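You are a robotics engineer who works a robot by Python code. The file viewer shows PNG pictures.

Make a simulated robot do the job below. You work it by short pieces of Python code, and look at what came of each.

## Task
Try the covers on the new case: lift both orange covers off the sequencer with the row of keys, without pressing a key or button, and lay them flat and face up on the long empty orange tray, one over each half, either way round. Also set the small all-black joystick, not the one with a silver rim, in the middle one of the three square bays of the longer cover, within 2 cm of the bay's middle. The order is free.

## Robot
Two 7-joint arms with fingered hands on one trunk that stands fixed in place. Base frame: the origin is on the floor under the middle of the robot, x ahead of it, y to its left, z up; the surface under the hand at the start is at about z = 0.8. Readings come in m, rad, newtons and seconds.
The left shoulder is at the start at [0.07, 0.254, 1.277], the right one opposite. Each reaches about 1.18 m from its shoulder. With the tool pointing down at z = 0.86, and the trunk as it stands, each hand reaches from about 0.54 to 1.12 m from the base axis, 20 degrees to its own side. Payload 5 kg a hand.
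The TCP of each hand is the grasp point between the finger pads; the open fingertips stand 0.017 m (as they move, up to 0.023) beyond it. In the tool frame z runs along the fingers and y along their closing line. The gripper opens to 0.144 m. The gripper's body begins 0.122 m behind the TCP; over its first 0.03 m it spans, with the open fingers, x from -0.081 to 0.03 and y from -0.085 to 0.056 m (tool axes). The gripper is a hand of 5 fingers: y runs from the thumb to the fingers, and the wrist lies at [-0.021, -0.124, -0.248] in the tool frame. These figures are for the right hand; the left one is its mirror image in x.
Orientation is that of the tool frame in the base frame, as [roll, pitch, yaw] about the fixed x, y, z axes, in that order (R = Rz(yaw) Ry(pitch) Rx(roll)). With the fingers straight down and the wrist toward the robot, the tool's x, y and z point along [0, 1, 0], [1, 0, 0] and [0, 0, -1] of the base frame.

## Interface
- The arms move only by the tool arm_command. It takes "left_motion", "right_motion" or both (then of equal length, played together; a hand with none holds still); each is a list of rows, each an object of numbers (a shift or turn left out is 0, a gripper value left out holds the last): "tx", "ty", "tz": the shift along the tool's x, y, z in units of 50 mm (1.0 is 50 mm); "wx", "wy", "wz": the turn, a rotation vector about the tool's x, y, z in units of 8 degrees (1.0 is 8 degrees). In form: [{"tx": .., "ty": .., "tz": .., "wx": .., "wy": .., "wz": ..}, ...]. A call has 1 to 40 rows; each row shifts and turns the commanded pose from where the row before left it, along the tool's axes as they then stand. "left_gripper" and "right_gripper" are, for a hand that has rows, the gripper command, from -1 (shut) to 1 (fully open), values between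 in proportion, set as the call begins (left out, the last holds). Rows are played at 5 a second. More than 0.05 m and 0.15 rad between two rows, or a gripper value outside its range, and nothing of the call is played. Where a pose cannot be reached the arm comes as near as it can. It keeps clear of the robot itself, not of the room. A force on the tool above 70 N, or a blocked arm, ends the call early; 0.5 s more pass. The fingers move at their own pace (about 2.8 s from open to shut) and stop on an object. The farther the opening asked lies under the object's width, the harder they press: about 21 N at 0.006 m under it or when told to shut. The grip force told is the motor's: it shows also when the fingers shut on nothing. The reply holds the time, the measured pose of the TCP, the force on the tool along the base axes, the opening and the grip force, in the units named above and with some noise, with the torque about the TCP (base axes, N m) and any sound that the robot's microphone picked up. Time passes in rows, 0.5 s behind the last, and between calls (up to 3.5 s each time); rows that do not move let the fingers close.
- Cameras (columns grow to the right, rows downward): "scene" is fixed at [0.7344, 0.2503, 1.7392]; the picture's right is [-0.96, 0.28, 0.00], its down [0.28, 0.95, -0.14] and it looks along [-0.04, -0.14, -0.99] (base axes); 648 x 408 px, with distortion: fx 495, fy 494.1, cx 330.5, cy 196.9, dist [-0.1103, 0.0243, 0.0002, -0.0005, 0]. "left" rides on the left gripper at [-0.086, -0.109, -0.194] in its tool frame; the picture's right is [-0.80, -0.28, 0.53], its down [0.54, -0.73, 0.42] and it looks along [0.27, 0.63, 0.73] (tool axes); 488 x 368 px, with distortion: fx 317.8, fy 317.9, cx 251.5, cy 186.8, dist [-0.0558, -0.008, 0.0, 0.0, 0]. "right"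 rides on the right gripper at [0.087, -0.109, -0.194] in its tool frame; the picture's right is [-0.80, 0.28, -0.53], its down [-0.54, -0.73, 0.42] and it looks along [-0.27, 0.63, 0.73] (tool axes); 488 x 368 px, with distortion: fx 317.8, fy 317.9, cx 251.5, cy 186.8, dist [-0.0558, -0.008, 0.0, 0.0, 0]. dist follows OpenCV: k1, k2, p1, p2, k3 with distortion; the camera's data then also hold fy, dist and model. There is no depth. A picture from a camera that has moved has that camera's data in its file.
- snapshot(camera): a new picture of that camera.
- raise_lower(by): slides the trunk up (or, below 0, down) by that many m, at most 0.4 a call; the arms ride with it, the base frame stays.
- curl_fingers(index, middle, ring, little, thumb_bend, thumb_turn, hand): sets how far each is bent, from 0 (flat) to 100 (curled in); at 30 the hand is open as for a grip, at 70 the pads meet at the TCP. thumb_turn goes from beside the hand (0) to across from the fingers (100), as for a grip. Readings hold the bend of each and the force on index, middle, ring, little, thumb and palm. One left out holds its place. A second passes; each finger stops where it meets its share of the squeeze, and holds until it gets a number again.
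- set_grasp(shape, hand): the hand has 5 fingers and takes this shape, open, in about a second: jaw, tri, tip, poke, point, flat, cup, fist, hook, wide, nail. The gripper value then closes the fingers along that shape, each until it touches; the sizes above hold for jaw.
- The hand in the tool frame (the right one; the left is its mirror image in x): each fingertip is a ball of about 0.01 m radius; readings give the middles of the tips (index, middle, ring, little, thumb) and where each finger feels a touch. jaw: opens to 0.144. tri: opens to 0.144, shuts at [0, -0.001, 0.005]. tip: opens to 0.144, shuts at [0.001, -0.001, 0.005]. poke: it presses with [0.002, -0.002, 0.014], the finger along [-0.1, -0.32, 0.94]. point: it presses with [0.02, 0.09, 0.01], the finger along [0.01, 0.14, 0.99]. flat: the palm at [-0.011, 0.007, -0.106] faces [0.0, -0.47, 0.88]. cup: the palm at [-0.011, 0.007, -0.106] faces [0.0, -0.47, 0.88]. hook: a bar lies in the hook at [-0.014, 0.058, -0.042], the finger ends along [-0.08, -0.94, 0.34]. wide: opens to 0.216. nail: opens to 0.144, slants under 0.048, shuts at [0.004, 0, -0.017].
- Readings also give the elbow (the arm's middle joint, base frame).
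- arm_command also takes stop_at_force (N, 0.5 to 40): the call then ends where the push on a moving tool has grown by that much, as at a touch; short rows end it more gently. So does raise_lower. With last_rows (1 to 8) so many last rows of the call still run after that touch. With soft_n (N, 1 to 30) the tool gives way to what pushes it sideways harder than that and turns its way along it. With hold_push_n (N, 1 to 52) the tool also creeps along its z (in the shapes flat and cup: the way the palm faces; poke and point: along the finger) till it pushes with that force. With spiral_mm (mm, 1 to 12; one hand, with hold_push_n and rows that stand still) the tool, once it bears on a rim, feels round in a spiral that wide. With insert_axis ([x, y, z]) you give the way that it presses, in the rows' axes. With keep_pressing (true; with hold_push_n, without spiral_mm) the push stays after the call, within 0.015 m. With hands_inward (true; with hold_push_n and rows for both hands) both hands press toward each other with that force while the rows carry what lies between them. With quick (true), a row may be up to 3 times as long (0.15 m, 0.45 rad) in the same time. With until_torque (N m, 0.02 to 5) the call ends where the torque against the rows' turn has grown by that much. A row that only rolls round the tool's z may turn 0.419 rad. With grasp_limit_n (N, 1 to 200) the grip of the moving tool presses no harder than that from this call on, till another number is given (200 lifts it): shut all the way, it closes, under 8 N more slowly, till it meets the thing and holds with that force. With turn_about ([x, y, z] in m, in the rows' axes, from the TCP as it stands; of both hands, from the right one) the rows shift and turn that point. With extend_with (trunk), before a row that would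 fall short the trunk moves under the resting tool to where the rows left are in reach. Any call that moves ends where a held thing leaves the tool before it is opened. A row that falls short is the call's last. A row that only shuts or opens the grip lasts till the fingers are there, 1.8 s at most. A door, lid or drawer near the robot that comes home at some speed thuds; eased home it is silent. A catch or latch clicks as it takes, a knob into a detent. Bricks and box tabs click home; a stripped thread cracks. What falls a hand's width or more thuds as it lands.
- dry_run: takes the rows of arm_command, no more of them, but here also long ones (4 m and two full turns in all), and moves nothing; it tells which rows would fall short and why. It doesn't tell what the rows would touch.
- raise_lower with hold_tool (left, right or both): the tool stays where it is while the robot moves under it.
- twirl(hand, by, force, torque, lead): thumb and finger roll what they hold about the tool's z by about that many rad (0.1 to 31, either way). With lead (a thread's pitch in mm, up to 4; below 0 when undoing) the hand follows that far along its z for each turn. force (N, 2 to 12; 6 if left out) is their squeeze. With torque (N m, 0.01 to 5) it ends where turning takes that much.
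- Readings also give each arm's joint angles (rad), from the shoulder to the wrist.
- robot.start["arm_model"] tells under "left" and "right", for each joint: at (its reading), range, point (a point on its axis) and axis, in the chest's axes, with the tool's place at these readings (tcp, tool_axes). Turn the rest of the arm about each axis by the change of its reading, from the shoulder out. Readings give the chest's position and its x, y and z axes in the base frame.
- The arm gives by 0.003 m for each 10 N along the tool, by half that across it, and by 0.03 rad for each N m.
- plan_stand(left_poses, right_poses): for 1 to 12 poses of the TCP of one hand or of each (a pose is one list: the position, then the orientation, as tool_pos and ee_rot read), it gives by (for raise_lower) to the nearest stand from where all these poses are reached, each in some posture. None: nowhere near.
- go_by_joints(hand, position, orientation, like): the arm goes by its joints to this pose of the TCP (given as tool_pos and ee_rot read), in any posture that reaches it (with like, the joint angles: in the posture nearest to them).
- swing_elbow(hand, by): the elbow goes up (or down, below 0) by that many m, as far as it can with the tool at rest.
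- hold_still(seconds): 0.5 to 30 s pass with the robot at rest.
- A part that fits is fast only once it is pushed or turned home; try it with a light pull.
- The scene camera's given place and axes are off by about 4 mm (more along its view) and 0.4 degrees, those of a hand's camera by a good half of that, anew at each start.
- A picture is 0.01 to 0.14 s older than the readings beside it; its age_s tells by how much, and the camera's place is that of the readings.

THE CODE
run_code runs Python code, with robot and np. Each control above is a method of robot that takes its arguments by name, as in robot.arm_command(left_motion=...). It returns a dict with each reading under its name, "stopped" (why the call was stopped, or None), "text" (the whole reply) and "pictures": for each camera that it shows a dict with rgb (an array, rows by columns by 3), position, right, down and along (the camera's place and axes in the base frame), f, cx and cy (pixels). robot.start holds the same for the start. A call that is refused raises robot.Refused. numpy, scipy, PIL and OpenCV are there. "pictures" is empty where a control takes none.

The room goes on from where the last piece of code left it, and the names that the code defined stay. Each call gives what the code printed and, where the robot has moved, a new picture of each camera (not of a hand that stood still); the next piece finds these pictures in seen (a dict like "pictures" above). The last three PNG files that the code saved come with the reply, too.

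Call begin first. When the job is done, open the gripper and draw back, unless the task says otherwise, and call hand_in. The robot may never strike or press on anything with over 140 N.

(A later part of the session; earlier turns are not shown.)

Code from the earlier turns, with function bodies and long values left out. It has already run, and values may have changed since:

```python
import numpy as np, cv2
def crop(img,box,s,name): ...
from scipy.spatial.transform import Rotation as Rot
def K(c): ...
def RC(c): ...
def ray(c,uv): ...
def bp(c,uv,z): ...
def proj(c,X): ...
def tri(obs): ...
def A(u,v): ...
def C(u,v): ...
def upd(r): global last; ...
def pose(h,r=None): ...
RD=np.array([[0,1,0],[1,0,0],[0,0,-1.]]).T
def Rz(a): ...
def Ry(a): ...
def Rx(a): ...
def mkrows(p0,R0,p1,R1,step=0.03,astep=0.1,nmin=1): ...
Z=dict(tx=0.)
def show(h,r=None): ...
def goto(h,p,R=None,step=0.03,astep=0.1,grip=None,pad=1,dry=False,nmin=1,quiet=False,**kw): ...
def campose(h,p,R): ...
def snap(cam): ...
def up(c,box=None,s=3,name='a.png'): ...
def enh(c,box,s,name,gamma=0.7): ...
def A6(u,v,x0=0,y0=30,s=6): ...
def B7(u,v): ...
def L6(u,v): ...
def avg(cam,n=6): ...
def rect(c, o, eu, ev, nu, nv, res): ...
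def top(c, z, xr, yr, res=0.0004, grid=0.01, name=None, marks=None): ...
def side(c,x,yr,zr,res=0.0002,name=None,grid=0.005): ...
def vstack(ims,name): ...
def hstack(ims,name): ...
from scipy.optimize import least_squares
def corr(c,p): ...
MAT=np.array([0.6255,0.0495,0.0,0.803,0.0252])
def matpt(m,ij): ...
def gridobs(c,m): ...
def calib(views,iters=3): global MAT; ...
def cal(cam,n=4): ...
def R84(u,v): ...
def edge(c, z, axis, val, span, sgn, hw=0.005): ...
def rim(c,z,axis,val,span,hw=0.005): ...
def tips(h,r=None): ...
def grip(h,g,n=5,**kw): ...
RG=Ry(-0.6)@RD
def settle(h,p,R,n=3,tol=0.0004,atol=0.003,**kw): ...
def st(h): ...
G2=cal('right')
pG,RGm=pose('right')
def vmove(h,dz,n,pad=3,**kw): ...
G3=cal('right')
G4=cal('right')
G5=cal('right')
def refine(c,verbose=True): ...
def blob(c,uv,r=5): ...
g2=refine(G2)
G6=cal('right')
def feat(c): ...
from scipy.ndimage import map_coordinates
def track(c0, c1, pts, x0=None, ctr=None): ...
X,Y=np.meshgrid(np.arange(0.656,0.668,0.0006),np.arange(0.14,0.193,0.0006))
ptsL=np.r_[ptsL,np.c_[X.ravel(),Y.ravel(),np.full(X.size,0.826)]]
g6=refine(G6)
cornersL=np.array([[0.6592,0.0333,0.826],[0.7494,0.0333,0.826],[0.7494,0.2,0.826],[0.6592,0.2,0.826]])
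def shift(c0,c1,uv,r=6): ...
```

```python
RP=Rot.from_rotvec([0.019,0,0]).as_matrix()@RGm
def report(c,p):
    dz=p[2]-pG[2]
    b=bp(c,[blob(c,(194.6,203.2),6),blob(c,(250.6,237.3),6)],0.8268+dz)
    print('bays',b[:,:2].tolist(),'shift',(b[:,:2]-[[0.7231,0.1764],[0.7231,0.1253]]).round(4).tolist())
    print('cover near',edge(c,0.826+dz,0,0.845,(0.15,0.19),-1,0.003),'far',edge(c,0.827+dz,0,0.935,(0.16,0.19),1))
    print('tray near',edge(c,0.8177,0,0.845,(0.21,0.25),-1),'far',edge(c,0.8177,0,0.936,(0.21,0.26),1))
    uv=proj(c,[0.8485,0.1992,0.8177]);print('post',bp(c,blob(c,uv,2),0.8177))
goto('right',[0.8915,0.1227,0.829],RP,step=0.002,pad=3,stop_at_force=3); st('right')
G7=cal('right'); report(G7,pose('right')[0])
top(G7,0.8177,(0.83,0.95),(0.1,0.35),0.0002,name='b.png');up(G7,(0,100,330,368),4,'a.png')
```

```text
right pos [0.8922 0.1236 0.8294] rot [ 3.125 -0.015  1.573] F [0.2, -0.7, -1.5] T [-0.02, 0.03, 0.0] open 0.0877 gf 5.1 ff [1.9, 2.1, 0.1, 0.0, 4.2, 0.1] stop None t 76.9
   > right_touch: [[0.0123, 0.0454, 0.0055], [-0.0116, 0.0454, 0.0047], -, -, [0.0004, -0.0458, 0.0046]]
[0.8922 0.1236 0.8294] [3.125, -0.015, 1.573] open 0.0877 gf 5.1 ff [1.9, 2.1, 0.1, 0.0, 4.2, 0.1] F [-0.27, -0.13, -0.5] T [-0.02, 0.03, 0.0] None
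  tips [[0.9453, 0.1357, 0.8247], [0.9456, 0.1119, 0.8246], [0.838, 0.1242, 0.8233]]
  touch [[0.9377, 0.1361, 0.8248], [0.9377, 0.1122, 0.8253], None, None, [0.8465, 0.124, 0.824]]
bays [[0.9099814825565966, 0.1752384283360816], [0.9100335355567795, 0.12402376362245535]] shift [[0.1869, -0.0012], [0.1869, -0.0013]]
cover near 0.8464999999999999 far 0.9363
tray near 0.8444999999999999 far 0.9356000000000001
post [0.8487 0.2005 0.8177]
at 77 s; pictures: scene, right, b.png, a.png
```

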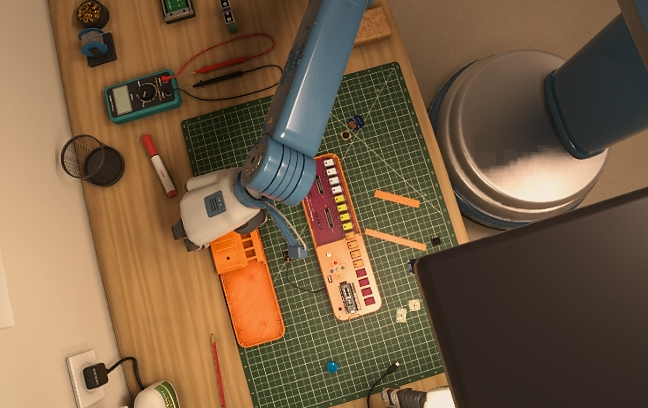

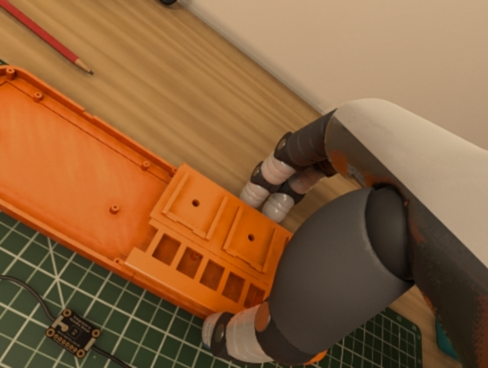

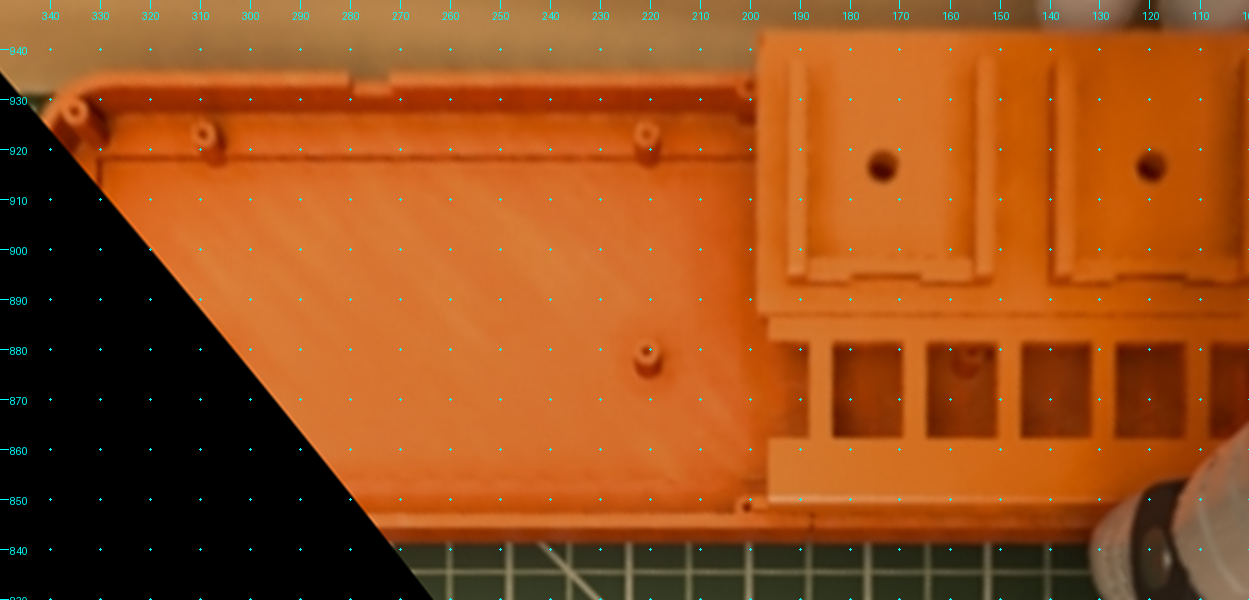

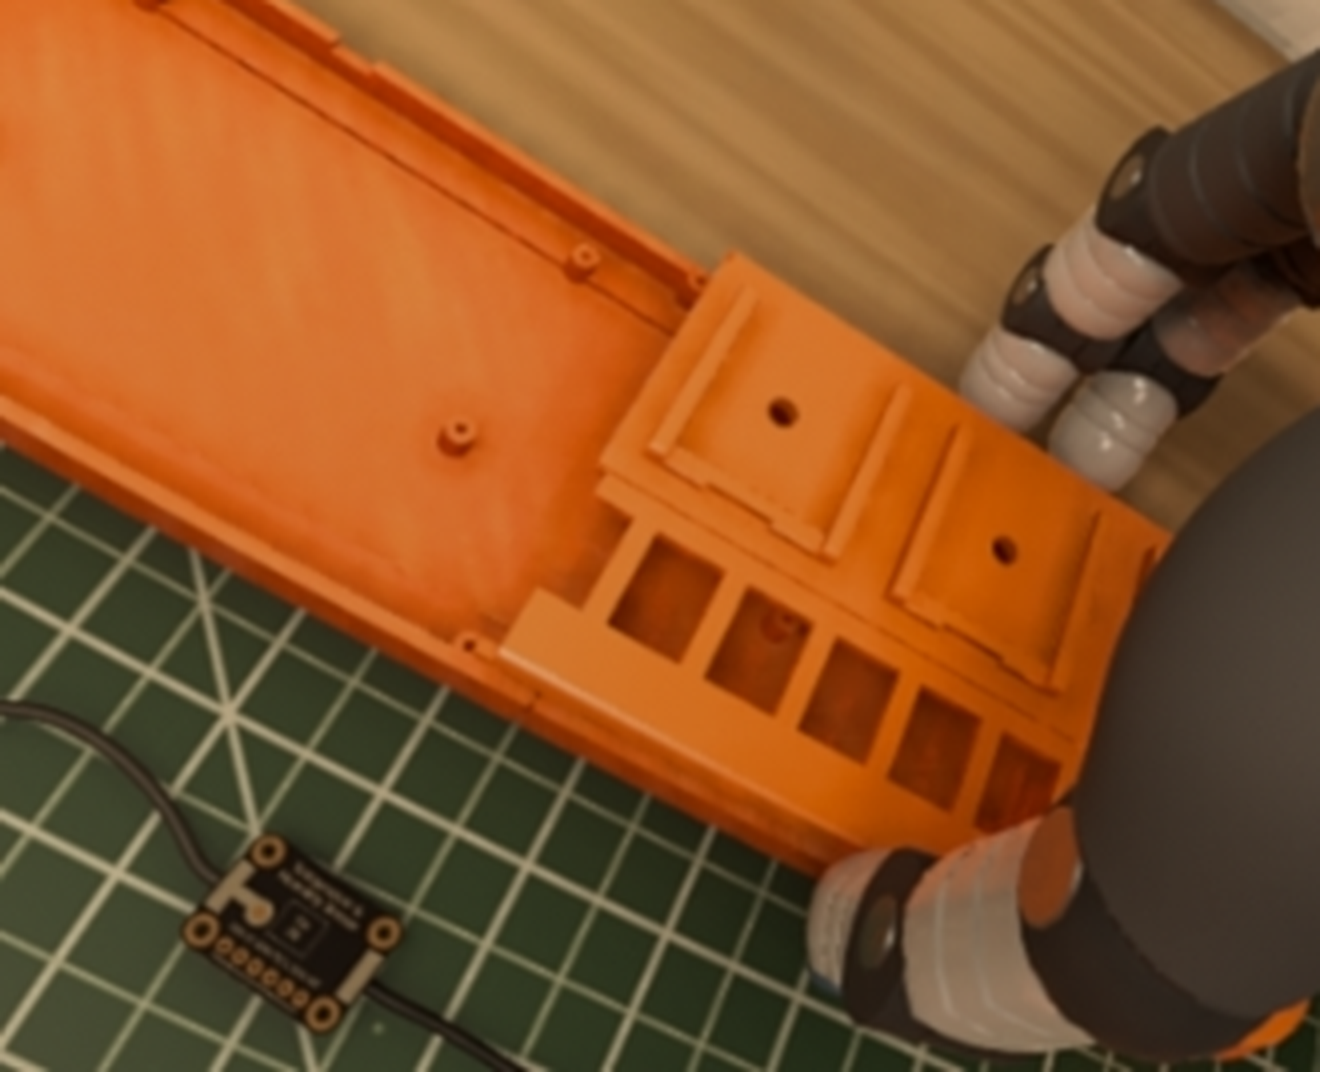

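```python
def rel(h,d,n=1,pad=3,rv=None,**kw):
    p,R=pose(h); t=R.T@np.array(d,float)/n/0.05
    row=dict(tx=float(t[0]),ty=float(t[1]),tz=float(t[2]))
    if rv is not None:
        w=R.T@np.array(rv,float)/n/np.radians(8); row.update(wx=float(w[0]),wy=float(w[1]),wz=float(w[2]))
    return upd(robot.arm_command(**{h+'_motion':[row]*n+[Z]*pad},**kw))
r=rel('right',[-0.001,-0.0004,-0.001],2,pad=4,rv=[0,0.004,0],stop_at_force=3); st('right')
G8=cal('right'); report(G8,pose('right')[0])
```

```text
[0.8909 0.1225 0.8289] [3.139, -0.014, 1.572] open 0.0877 gf 5.3 ff [1.9, 2.1, 0.0, 0.0, 4.1, 0.1] F [-0.04, -0.12, -0.34] T [-0.01, 0.02, -0.01] None
  tips [[0.9439, 0.1345, 0.8234], [0.9442, 0.1107, 0.8234], [0.8366, 0.1231, 0.8236]]
  touch [[0.9356, 0.1346, 0.8232], [0.9355, 0.1111, 0.8244], None, None, [0.8457, 0.1231, 0.8229]]
bays [[0.908988191490035, 0.17273634652313868], [0.9087984851733951, 0.12186080854688576]] shift [[0.1859, -0.0037], [0.1857, -0.0034]]
cover near 0.846 far 0.9349000000000001
tray near 0.8459 far 0.9367000000000001
post [0.8498 0.1985 0.8177]
at 78 s; pictures: scene
```

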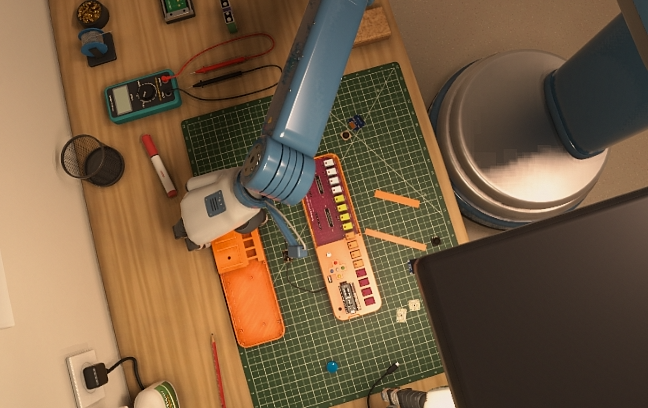

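```python
r=rel('right',[0.0003,0,-0.0012],2,pad=5,stop_at_force=3); st('right')
G9=cal('right'); report(G9,pose('right')[0])
vstack([top(c,0.8039,(0.78,0.86),(0.12,0.35),0.0002) for c in (G7,G8,G9)],'a.png')
up(G9,(60,140,300,350),5,'b.png')
```

```text
[0.8909 0.1222 0.8284] [3.133, -0.016, 1.573] open 0.0876 gf 5.4 ff [2.2, 2.4, 0.1, 0.0, 4.3, 0.1] F [0.31, 0.04, 1.23] T [0.01, 0.0, -0.04] None
  tips [[0.9439, 0.1343, 0.8232], [0.9443, 0.1105, 0.8232], [0.8363, 0.1224, 0.8244]]
  touch [[0.9357, 0.1345, 0.8231], [0.9357, 0.1105, 0.823], None, None, [0.8451, 0.1221, 0.8225]]
bays [[0.9092194518663086, 0.1722937030799202], [0.9093430541149311, 0.12117423279208019]] shift [[0.1861, -0.0041], [0.1862, -0.0041]]
cover near 0.8461 far 0.9353
tray near 0.8459 far 0.9367000000000001
post [0.8499 0.1986 0.8177]
at 80 s; pictures: scene, a.png, b.png
```

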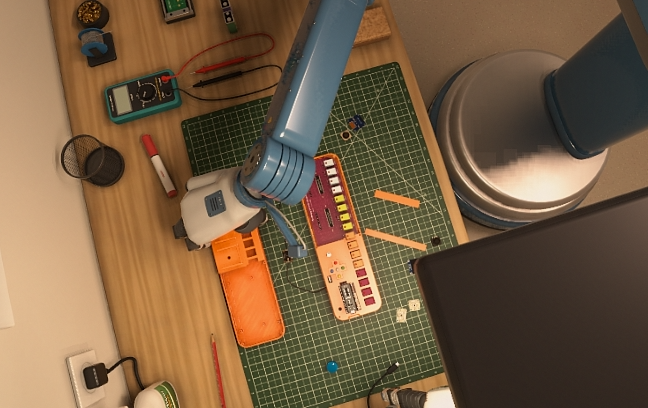

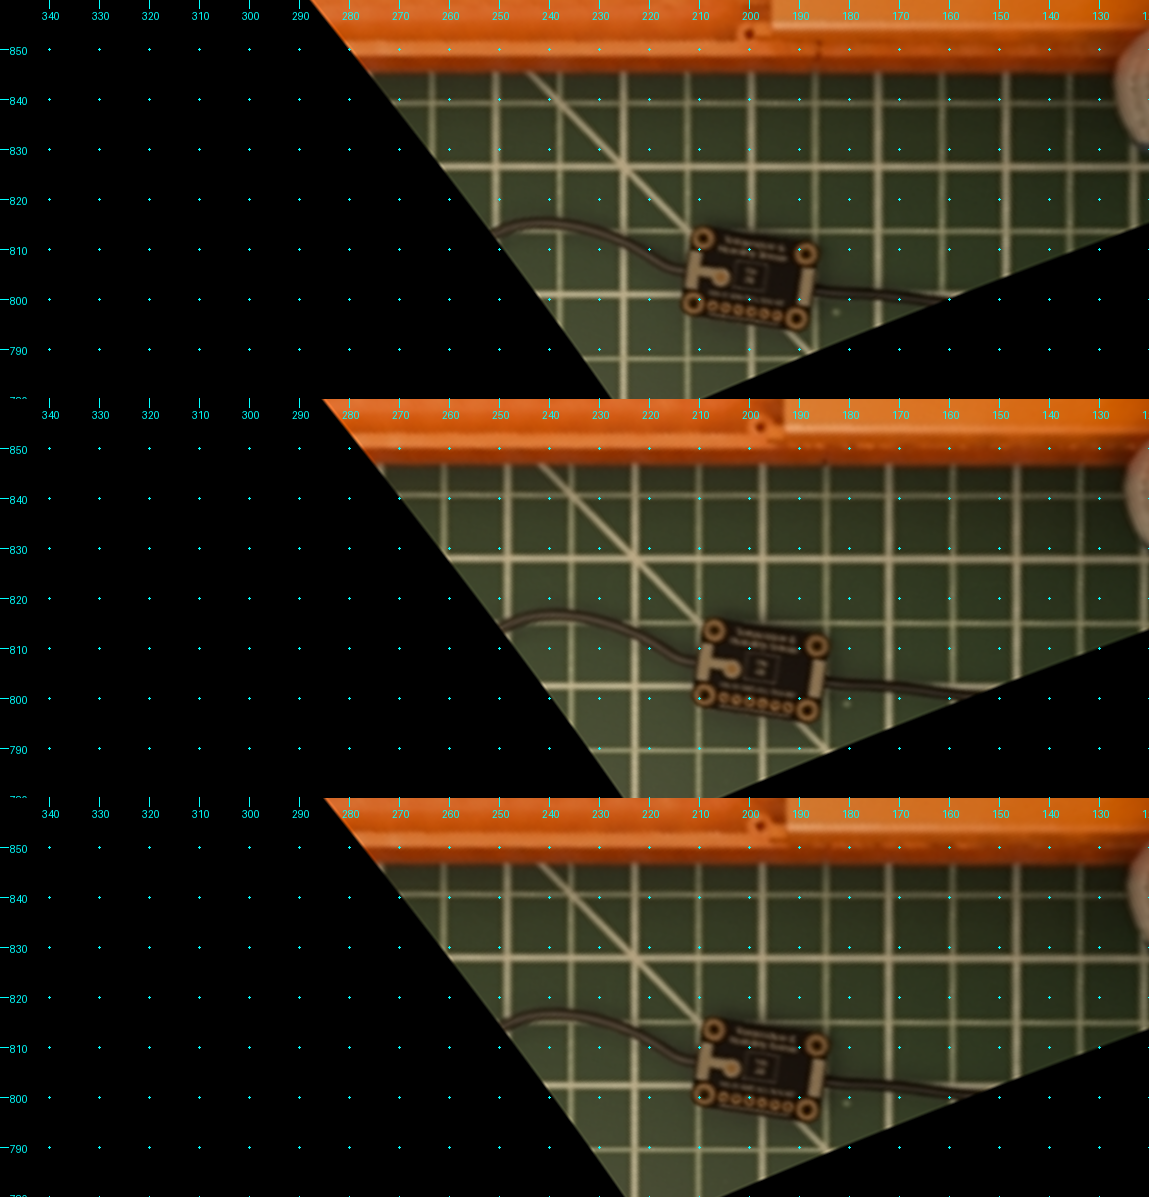

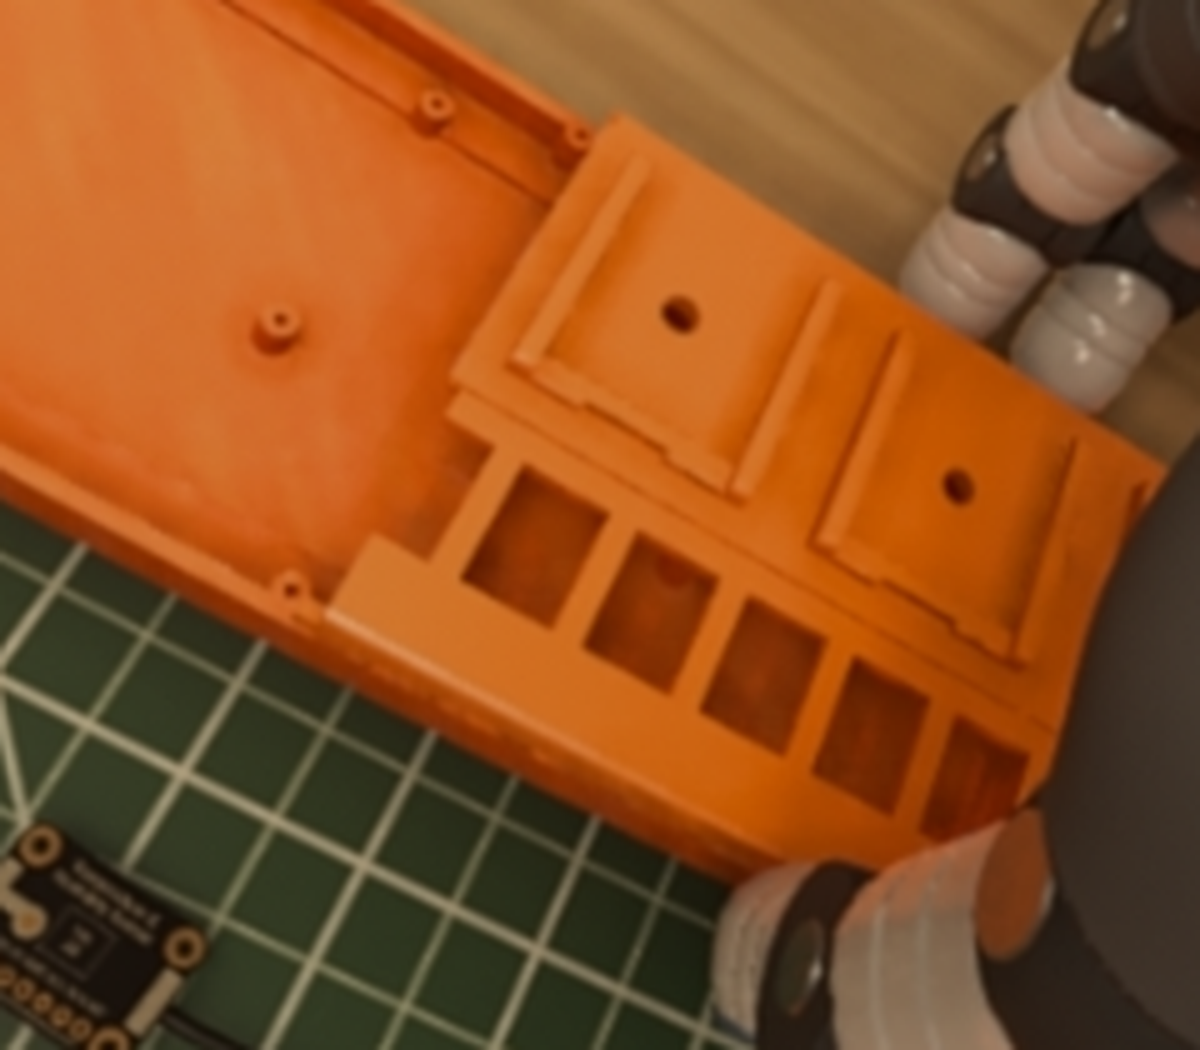

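```python
r=grip('right',0.5,5); st('right')
r=vmove('right',0.05,6,pad=1); st('right')
goto('right',[0.84,-0.02,0.92],RD,pad=4)
H1=refine(cal('right')); Sx=cal('scene')
vstack([top(H1,0.8255,(0.83,0.96),(0.02,0.37),0.00025),top(Sx,0.8255,(0.83,0.96),(0.02,0.37),0.00025),top(Sx,0.8265,(0.64,0.77),(0.02,0.37),0.00025)],'a.png')
```

```text
[0.8908 0.1225 0.8271] [3.137, -0.015, 1.571] open 0.1092 gf 0.0 ff [0.0, 0.0, 0.0, 0.1, 0.1, 0.1] F [0.18, 0.09, 0.1] T [0.02, 0.0, 0.0] None
  tips [[0.9549, 0.135, 0.8211], [0.9554, 0.11, 0.822], [0.8258, 0.122, 0.8233]]
[0.8914 0.1228 0.8778] [3.137, -0.015, 1.571] open 0.1093 gf 0.1 ff [0.1, 0.0, 0.1, 0.0, 0.0, 0.0] F [0.18, 0.09, 0.1] T [0.0, 0.0, 0.0] None
  tips [[0.9555, 0.1353, 0.8718], [0.956, 0.1103, 0.8727], [0.8264, 0.1223, 0.874]]
right pos [ 0.8386 -0.0215  0.9205] rot [ 3.138 -0.004  1.572] F [0.1, -0.6, -0.3] T [0.03, 0.03, -0.01] open 0.1093 gf 0.0 ff [0.0, 0.0, 0.0, 0.0, 0.1, 0.0] stop None t 86.0
refine n 20 [-0.1906 -0.3158 -0.0621 -2.1325  1.8684 -1.5399] 0.45776446106487934
at 86 s; pictures: scene, right, a.png
```

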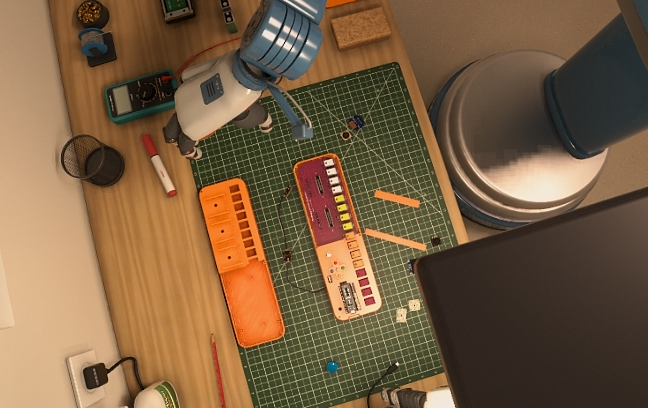

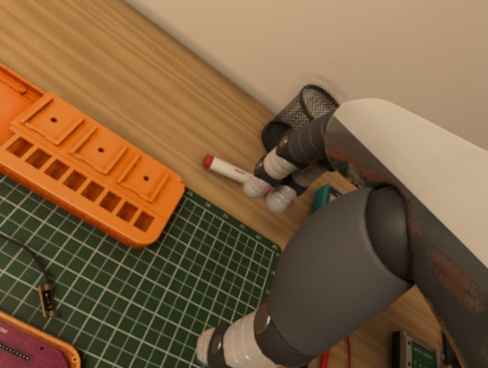

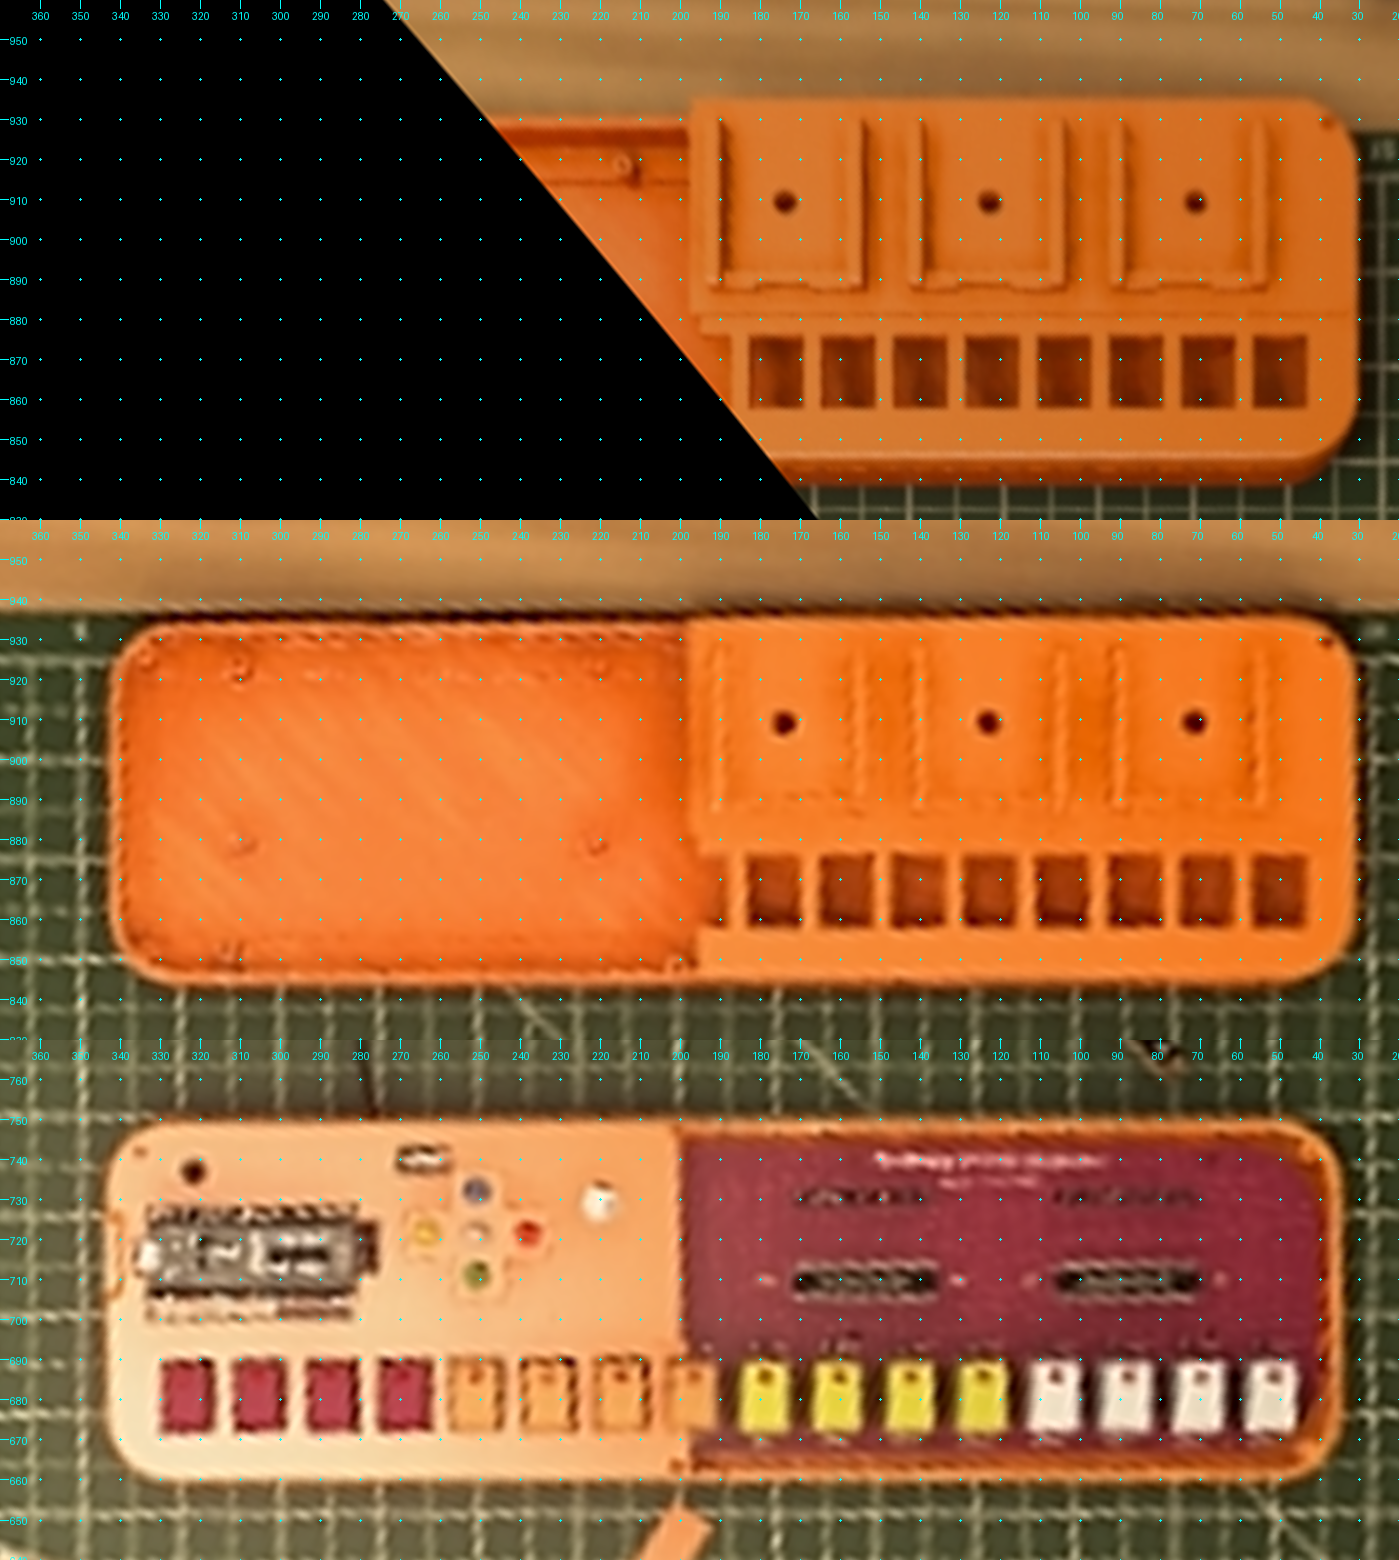

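```python
goto('right',[0.76,-0.10,1.0],RD,pad=0)
goto('left',[0.705,0.277,0.93],RG,pad=1)
r=upd(robot.set_grasp(shape='tri',hand='left'))
for g in (0.25,0.5):
    r=grip('left',g,5); print(g,r['left_opening'],r['left_bend']); print(np.array(r['left_fingertips']))
goto('left',[0.705,0.277,0.87],RG,step=0.015,pad=3)
K0=refine(cal('left'))
top(K0,0.8265,(0.63,0.80),(0.15,0.37),0.0002,name='a.png')
```

```text
right pos [ 0.7607 -0.0994  0.9968] rot [ 3.132 -0.002  1.571] F [0.2, 0.3, -0.1] T [0.01, 0.03, 0.04] open 0.1093 gf 0.0 ff [0.1, 0.0, 0.1, 0.0, 0.0, 0.0] stop None t 87.5
left pos [0.7055 0.2775 0.9301] rot [ 3.127 -0.003  1.573] F [0.0, 0.1, -0.6] T [0.02, 0.01, -0.02] open 0.1436 gf 0.0 ff [0.0, 0.0, 0.0, 0.1, 0.1, 0.0] stop None t 89.7
0.25 0.0898 [45.0, 45.0, 95.0, 96.0, 45.0, 99.0]
[[-0.0119  0.0539  0.0063]
 [ 0.0133  0.0554  0.0067]
 [ 0.0348 -0.0096 -0.0769]
 [ 0.0521 -0.0121 -0.0878]
 [-0.0002 -0.0558  0.0051]]
0.5 0.11 [40.0, 40.0, 95.0, 96.0, 39.0, 99.0]
[[-0.0125  0.0643  0.0061]
 [ 0.0126  0.0644  0.0061]
 [ 0.0348 -0.0096 -0.0769]
 [ 0.0521 -0.0121 -0.0878]
 [ 0.0003 -0.0658  0.0058]]
left pos [0.7067 0.2759 0.8705] rot [3.129 0.    1.572] F [0.0, -0.4, -0.3] T [-0.01, -0.02, 0.01] open 0.11 gf 0.0 ff [0.1, 0.0, 0.0, 0.0, 0.0, 0.0] stop None t 96.0
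few 0
at 96 s; pictures: scene, right, left, a.png
```

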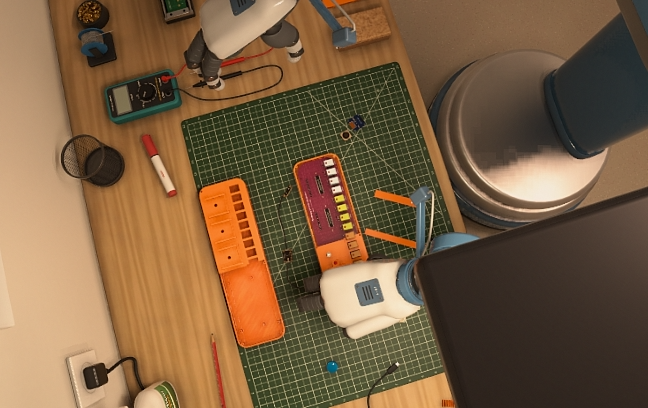

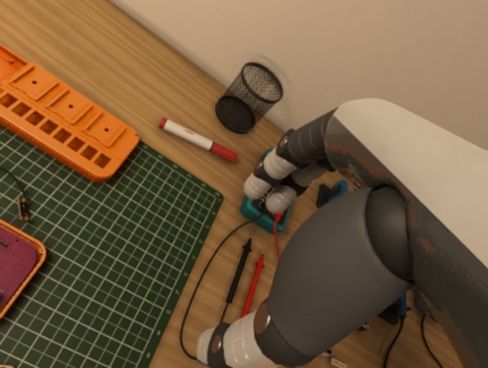

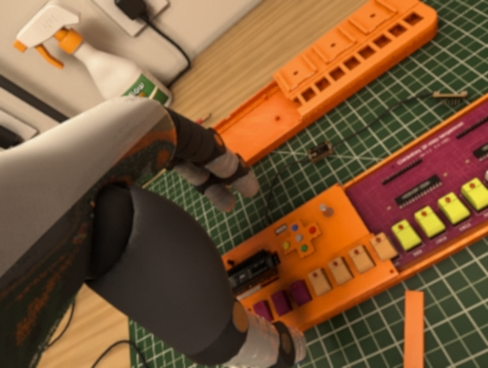

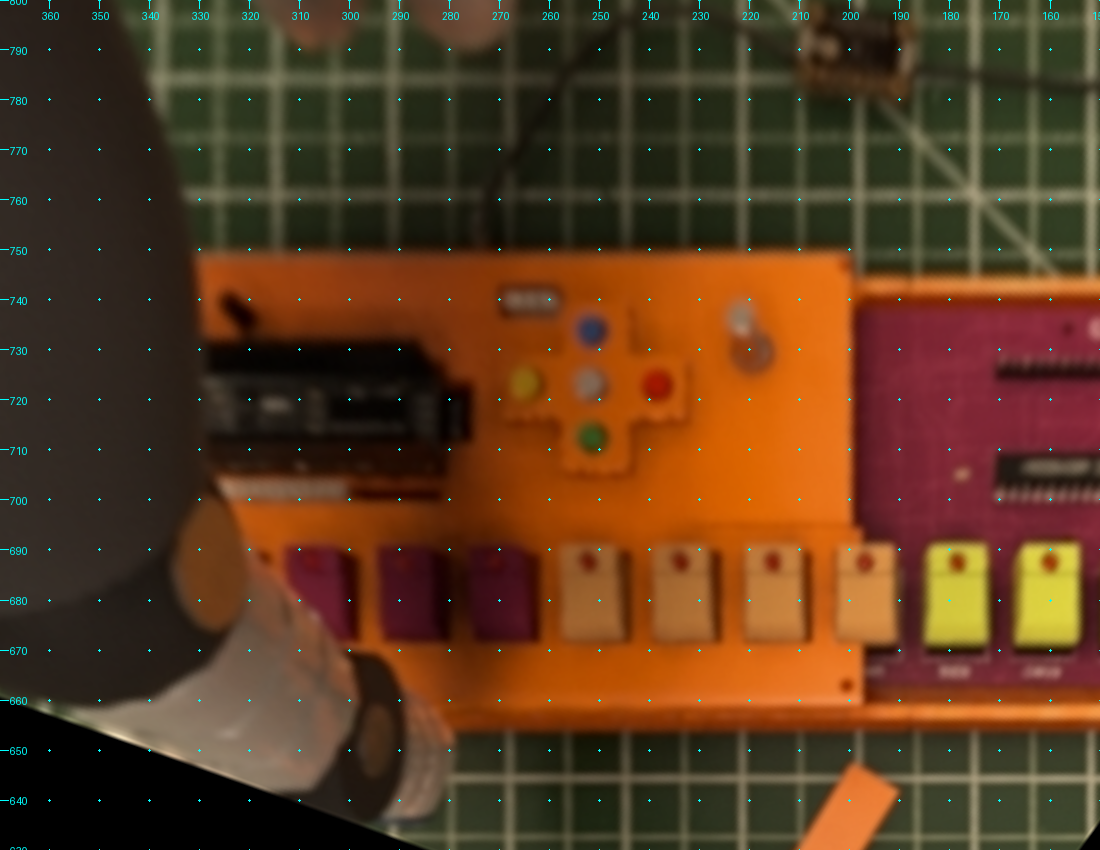

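```python
goto('left',[0.705,0.277,0.845],RG,step=0.008,pad=3,stop_at_force=3)
goto('left',[0.705,0.277,0.8294],RG,step=0.004,pad=3,stop_at_force=3)
settle('left',np.array([0.705,0.277,0.8294]),RG,tol=0.0008,atol=0.005)
st('left')
K1=cal('left'); up(K1,(160,130,430,368),5,'a.png')
```

```text
left pos [0.7036 0.2771 0.8442] rot [3.129 0.    1.572] F [0.0, 0.1, 0.8] T [0.01, -0.02, 0.02] open 0.11 gf 0.1 ff [0.0, 0.0, 0.0, 0.0, 0.1, 0.0] stop None t 97.8
left pos [0.7052 0.2774 0.8292] rot [ 3.136 -0.003  1.565] F [-0.4, 0.6, 0.1] T [0.0, 0.01, 0.05] open 0.11 gf 0.1 ff [0.0, 0.1, 0.0, 0.1, 0.0, 0.0] stop None t 99.5
left pos [0.7047 0.277  0.8299] rot [3.131 0.003 1.565] F [0.0, 0.2, 0.4] T [0.02, 0.03, -0.04] open 0.11 gf 0.1 ff [0.0, 0.0, 0.0, 0.0, 0.0, 0.0] stop None t 102.1
[0.7047 0.277  0.8299] [3.131, 0.003, 1.565] open 0.11 gf 0.1 ff [0.0, 0.0, 0.0, 0.0, 0.0, 0.0] F [-0.09, 0.04, -0.09] T [0.02, 0.03, -0.04] None
  tips [[0.769, 0.2641, 0.8245], [0.7692, 0.2892, 0.8244], [0.639, 0.2777, 0.8234]]
at 102 s; pictures: scene, left, a.png
```

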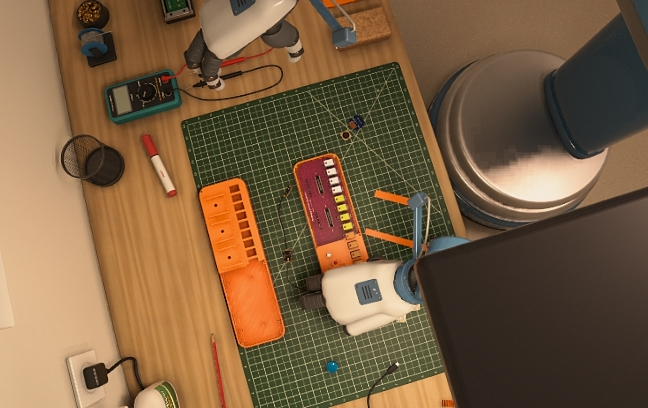

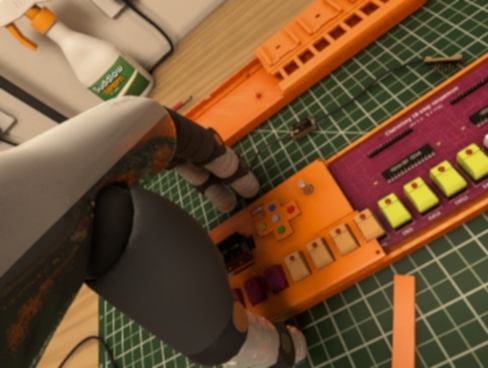

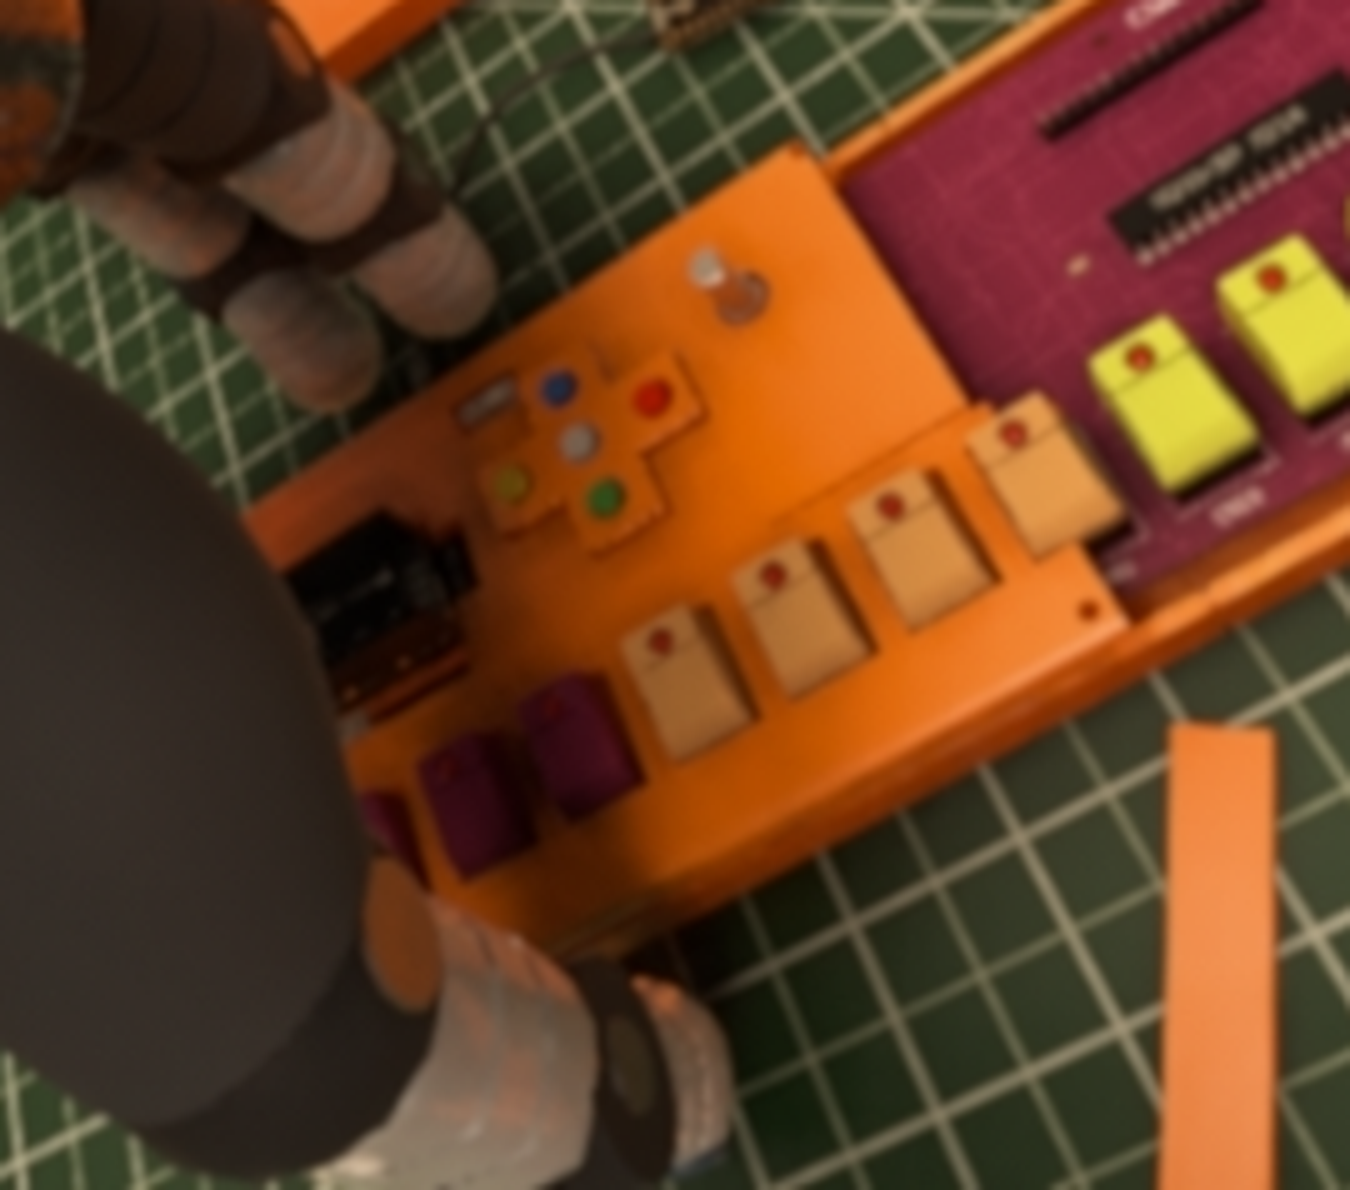

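```python
r=grip('left',0.34,4,grasp_limit_n=5); st('left')
r=grip('left',0.16,8,grasp_limit_n=5); st('left')
K2=cal('left'); pK,RK=pose('left')
```

```text
[0.7047 0.277  0.83  ] [3.131, 0.003, 1.565] open 0.0971 gf 0.0 ff [0.0, 0.1, 0.1, 0.0, 0.1, 0.0] F [0.13, -0.17, -0.11] T [0.02, 0.0, -0.01] None
  tips [[0.7633, 0.264, 0.8245], [0.7625, 0.2897, 0.8244], [0.6453, 0.2766, 0.8241]]
[0.7048 0.277  0.8299] [3.131, 0.003, 1.565] open 0.0874 gf 5.2 ff [2.1, 2.7, 0.1, 0.0, 4.3, 0.0] F [0.41, 0.09, -0.11] T [-0.01, 0.02, 0.0] None
  tips [[0.7581, 0.2637, 0.8247], [0.7572, 0.2898, 0.826], [0.6491, 0.2778, 0.8259]]
  touch [[0.7489, 0.2634, 0.8244], [0.7495, 0.2897, 0.8247], None, None, [0.659, 0.2771, 0.8242]]
at 106 s; pictures: scene, left
```

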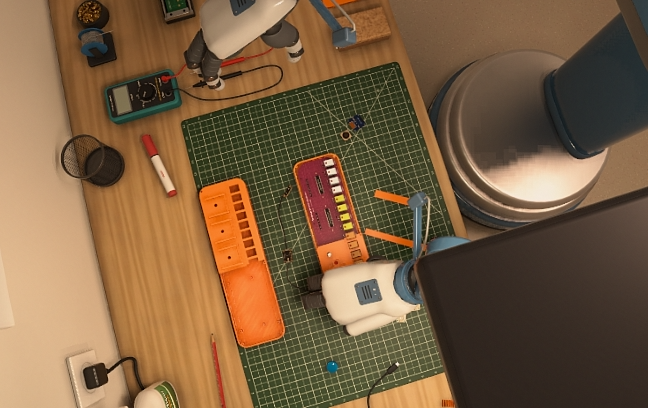

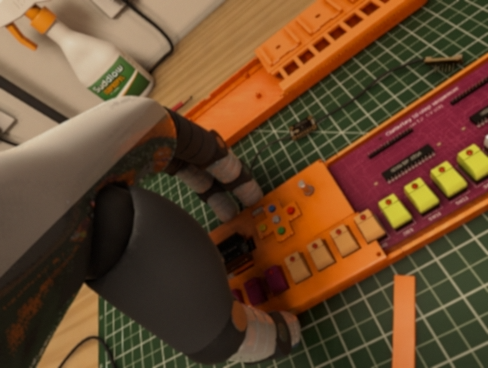

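```python
r=grip('left',0.38,4,grasp_limit_n=5)
r=rel('left',[0,0,-0.0012],1,pad=4,rv=[0,0,0.003]); st('left')
```

```text
[0.7049 0.2781 0.8281] [3.131, 0.003, 1.565] open 0.1009 gf 0.0 ff [0.0, 0.0, 0.0, 0.1, 0.0, 0.1] F [0.1, -0.14, -0.14] T [0.0, -0.02, -0.03] None
  tips [[0.7647, 0.2653, 0.8232], [0.7659, 0.2907, 0.824], [0.6441, 0.2786, 0.8233]]
at 109 s; pictures: scene, left
```

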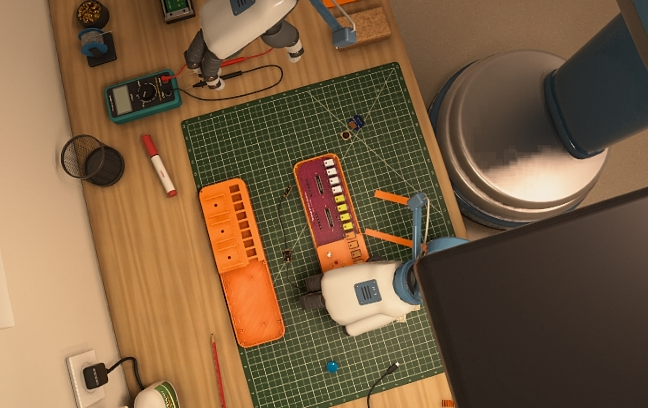

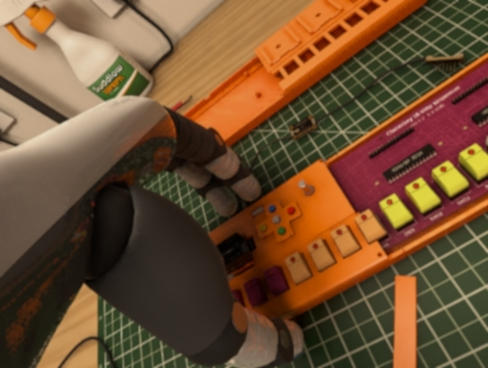

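```python
r=grip('left',0.16,8,grasp_limit_n=5); st('left')
K2=cal('left'); pK,RK=pose('left')
r=vmove('left',0.003,3,stop_at_force=3); st('left')
K3=cal('left')
up(K3,(200,120,470,368),5,'a.png')
```

```text
[0.7049 0.2781 0.828 ] [3.131, 0.003, 1.565] open 0.0871 gf 5.2 ff [1.9, 2.3, 0.0, 0.1, 4.3, 0.0] F [0.01, -0.12, 0.13] T [0.0, -0.01, -0.01] None
  tips [[0.7567, 0.2642, 0.8223], [0.7574, 0.2904, 0.8219], [0.6482, 0.2787, 0.8236]]
  touch [[0.7491, 0.2652, 0.822], [0.7492, 0.2912, 0.822], None, None, [0.6582, 0.2777, 0.8228]]
[0.704  0.2783 0.8313] [3.131, 0.003, 1.565] open 0.087 gf 4.9 ff [2.2, 2.3, 0.1, 0.1, 4.3, 0.0] F [0.27, 0.3, -0.18] T [0.0, 0.02, 0.02] None
  tips [[0.7558, 0.2644, 0.8256], [0.7565, 0.2906, 0.8252], [0.6473, 0.2789, 0.8269]]
  touch [[0.7481, 0.265, 0.8262], [0.7489, 0.2909, 0.825], None, None, [0.657, 0.2787, 0.8257]]
at 113 s; pictures: scene, left, a.png
```

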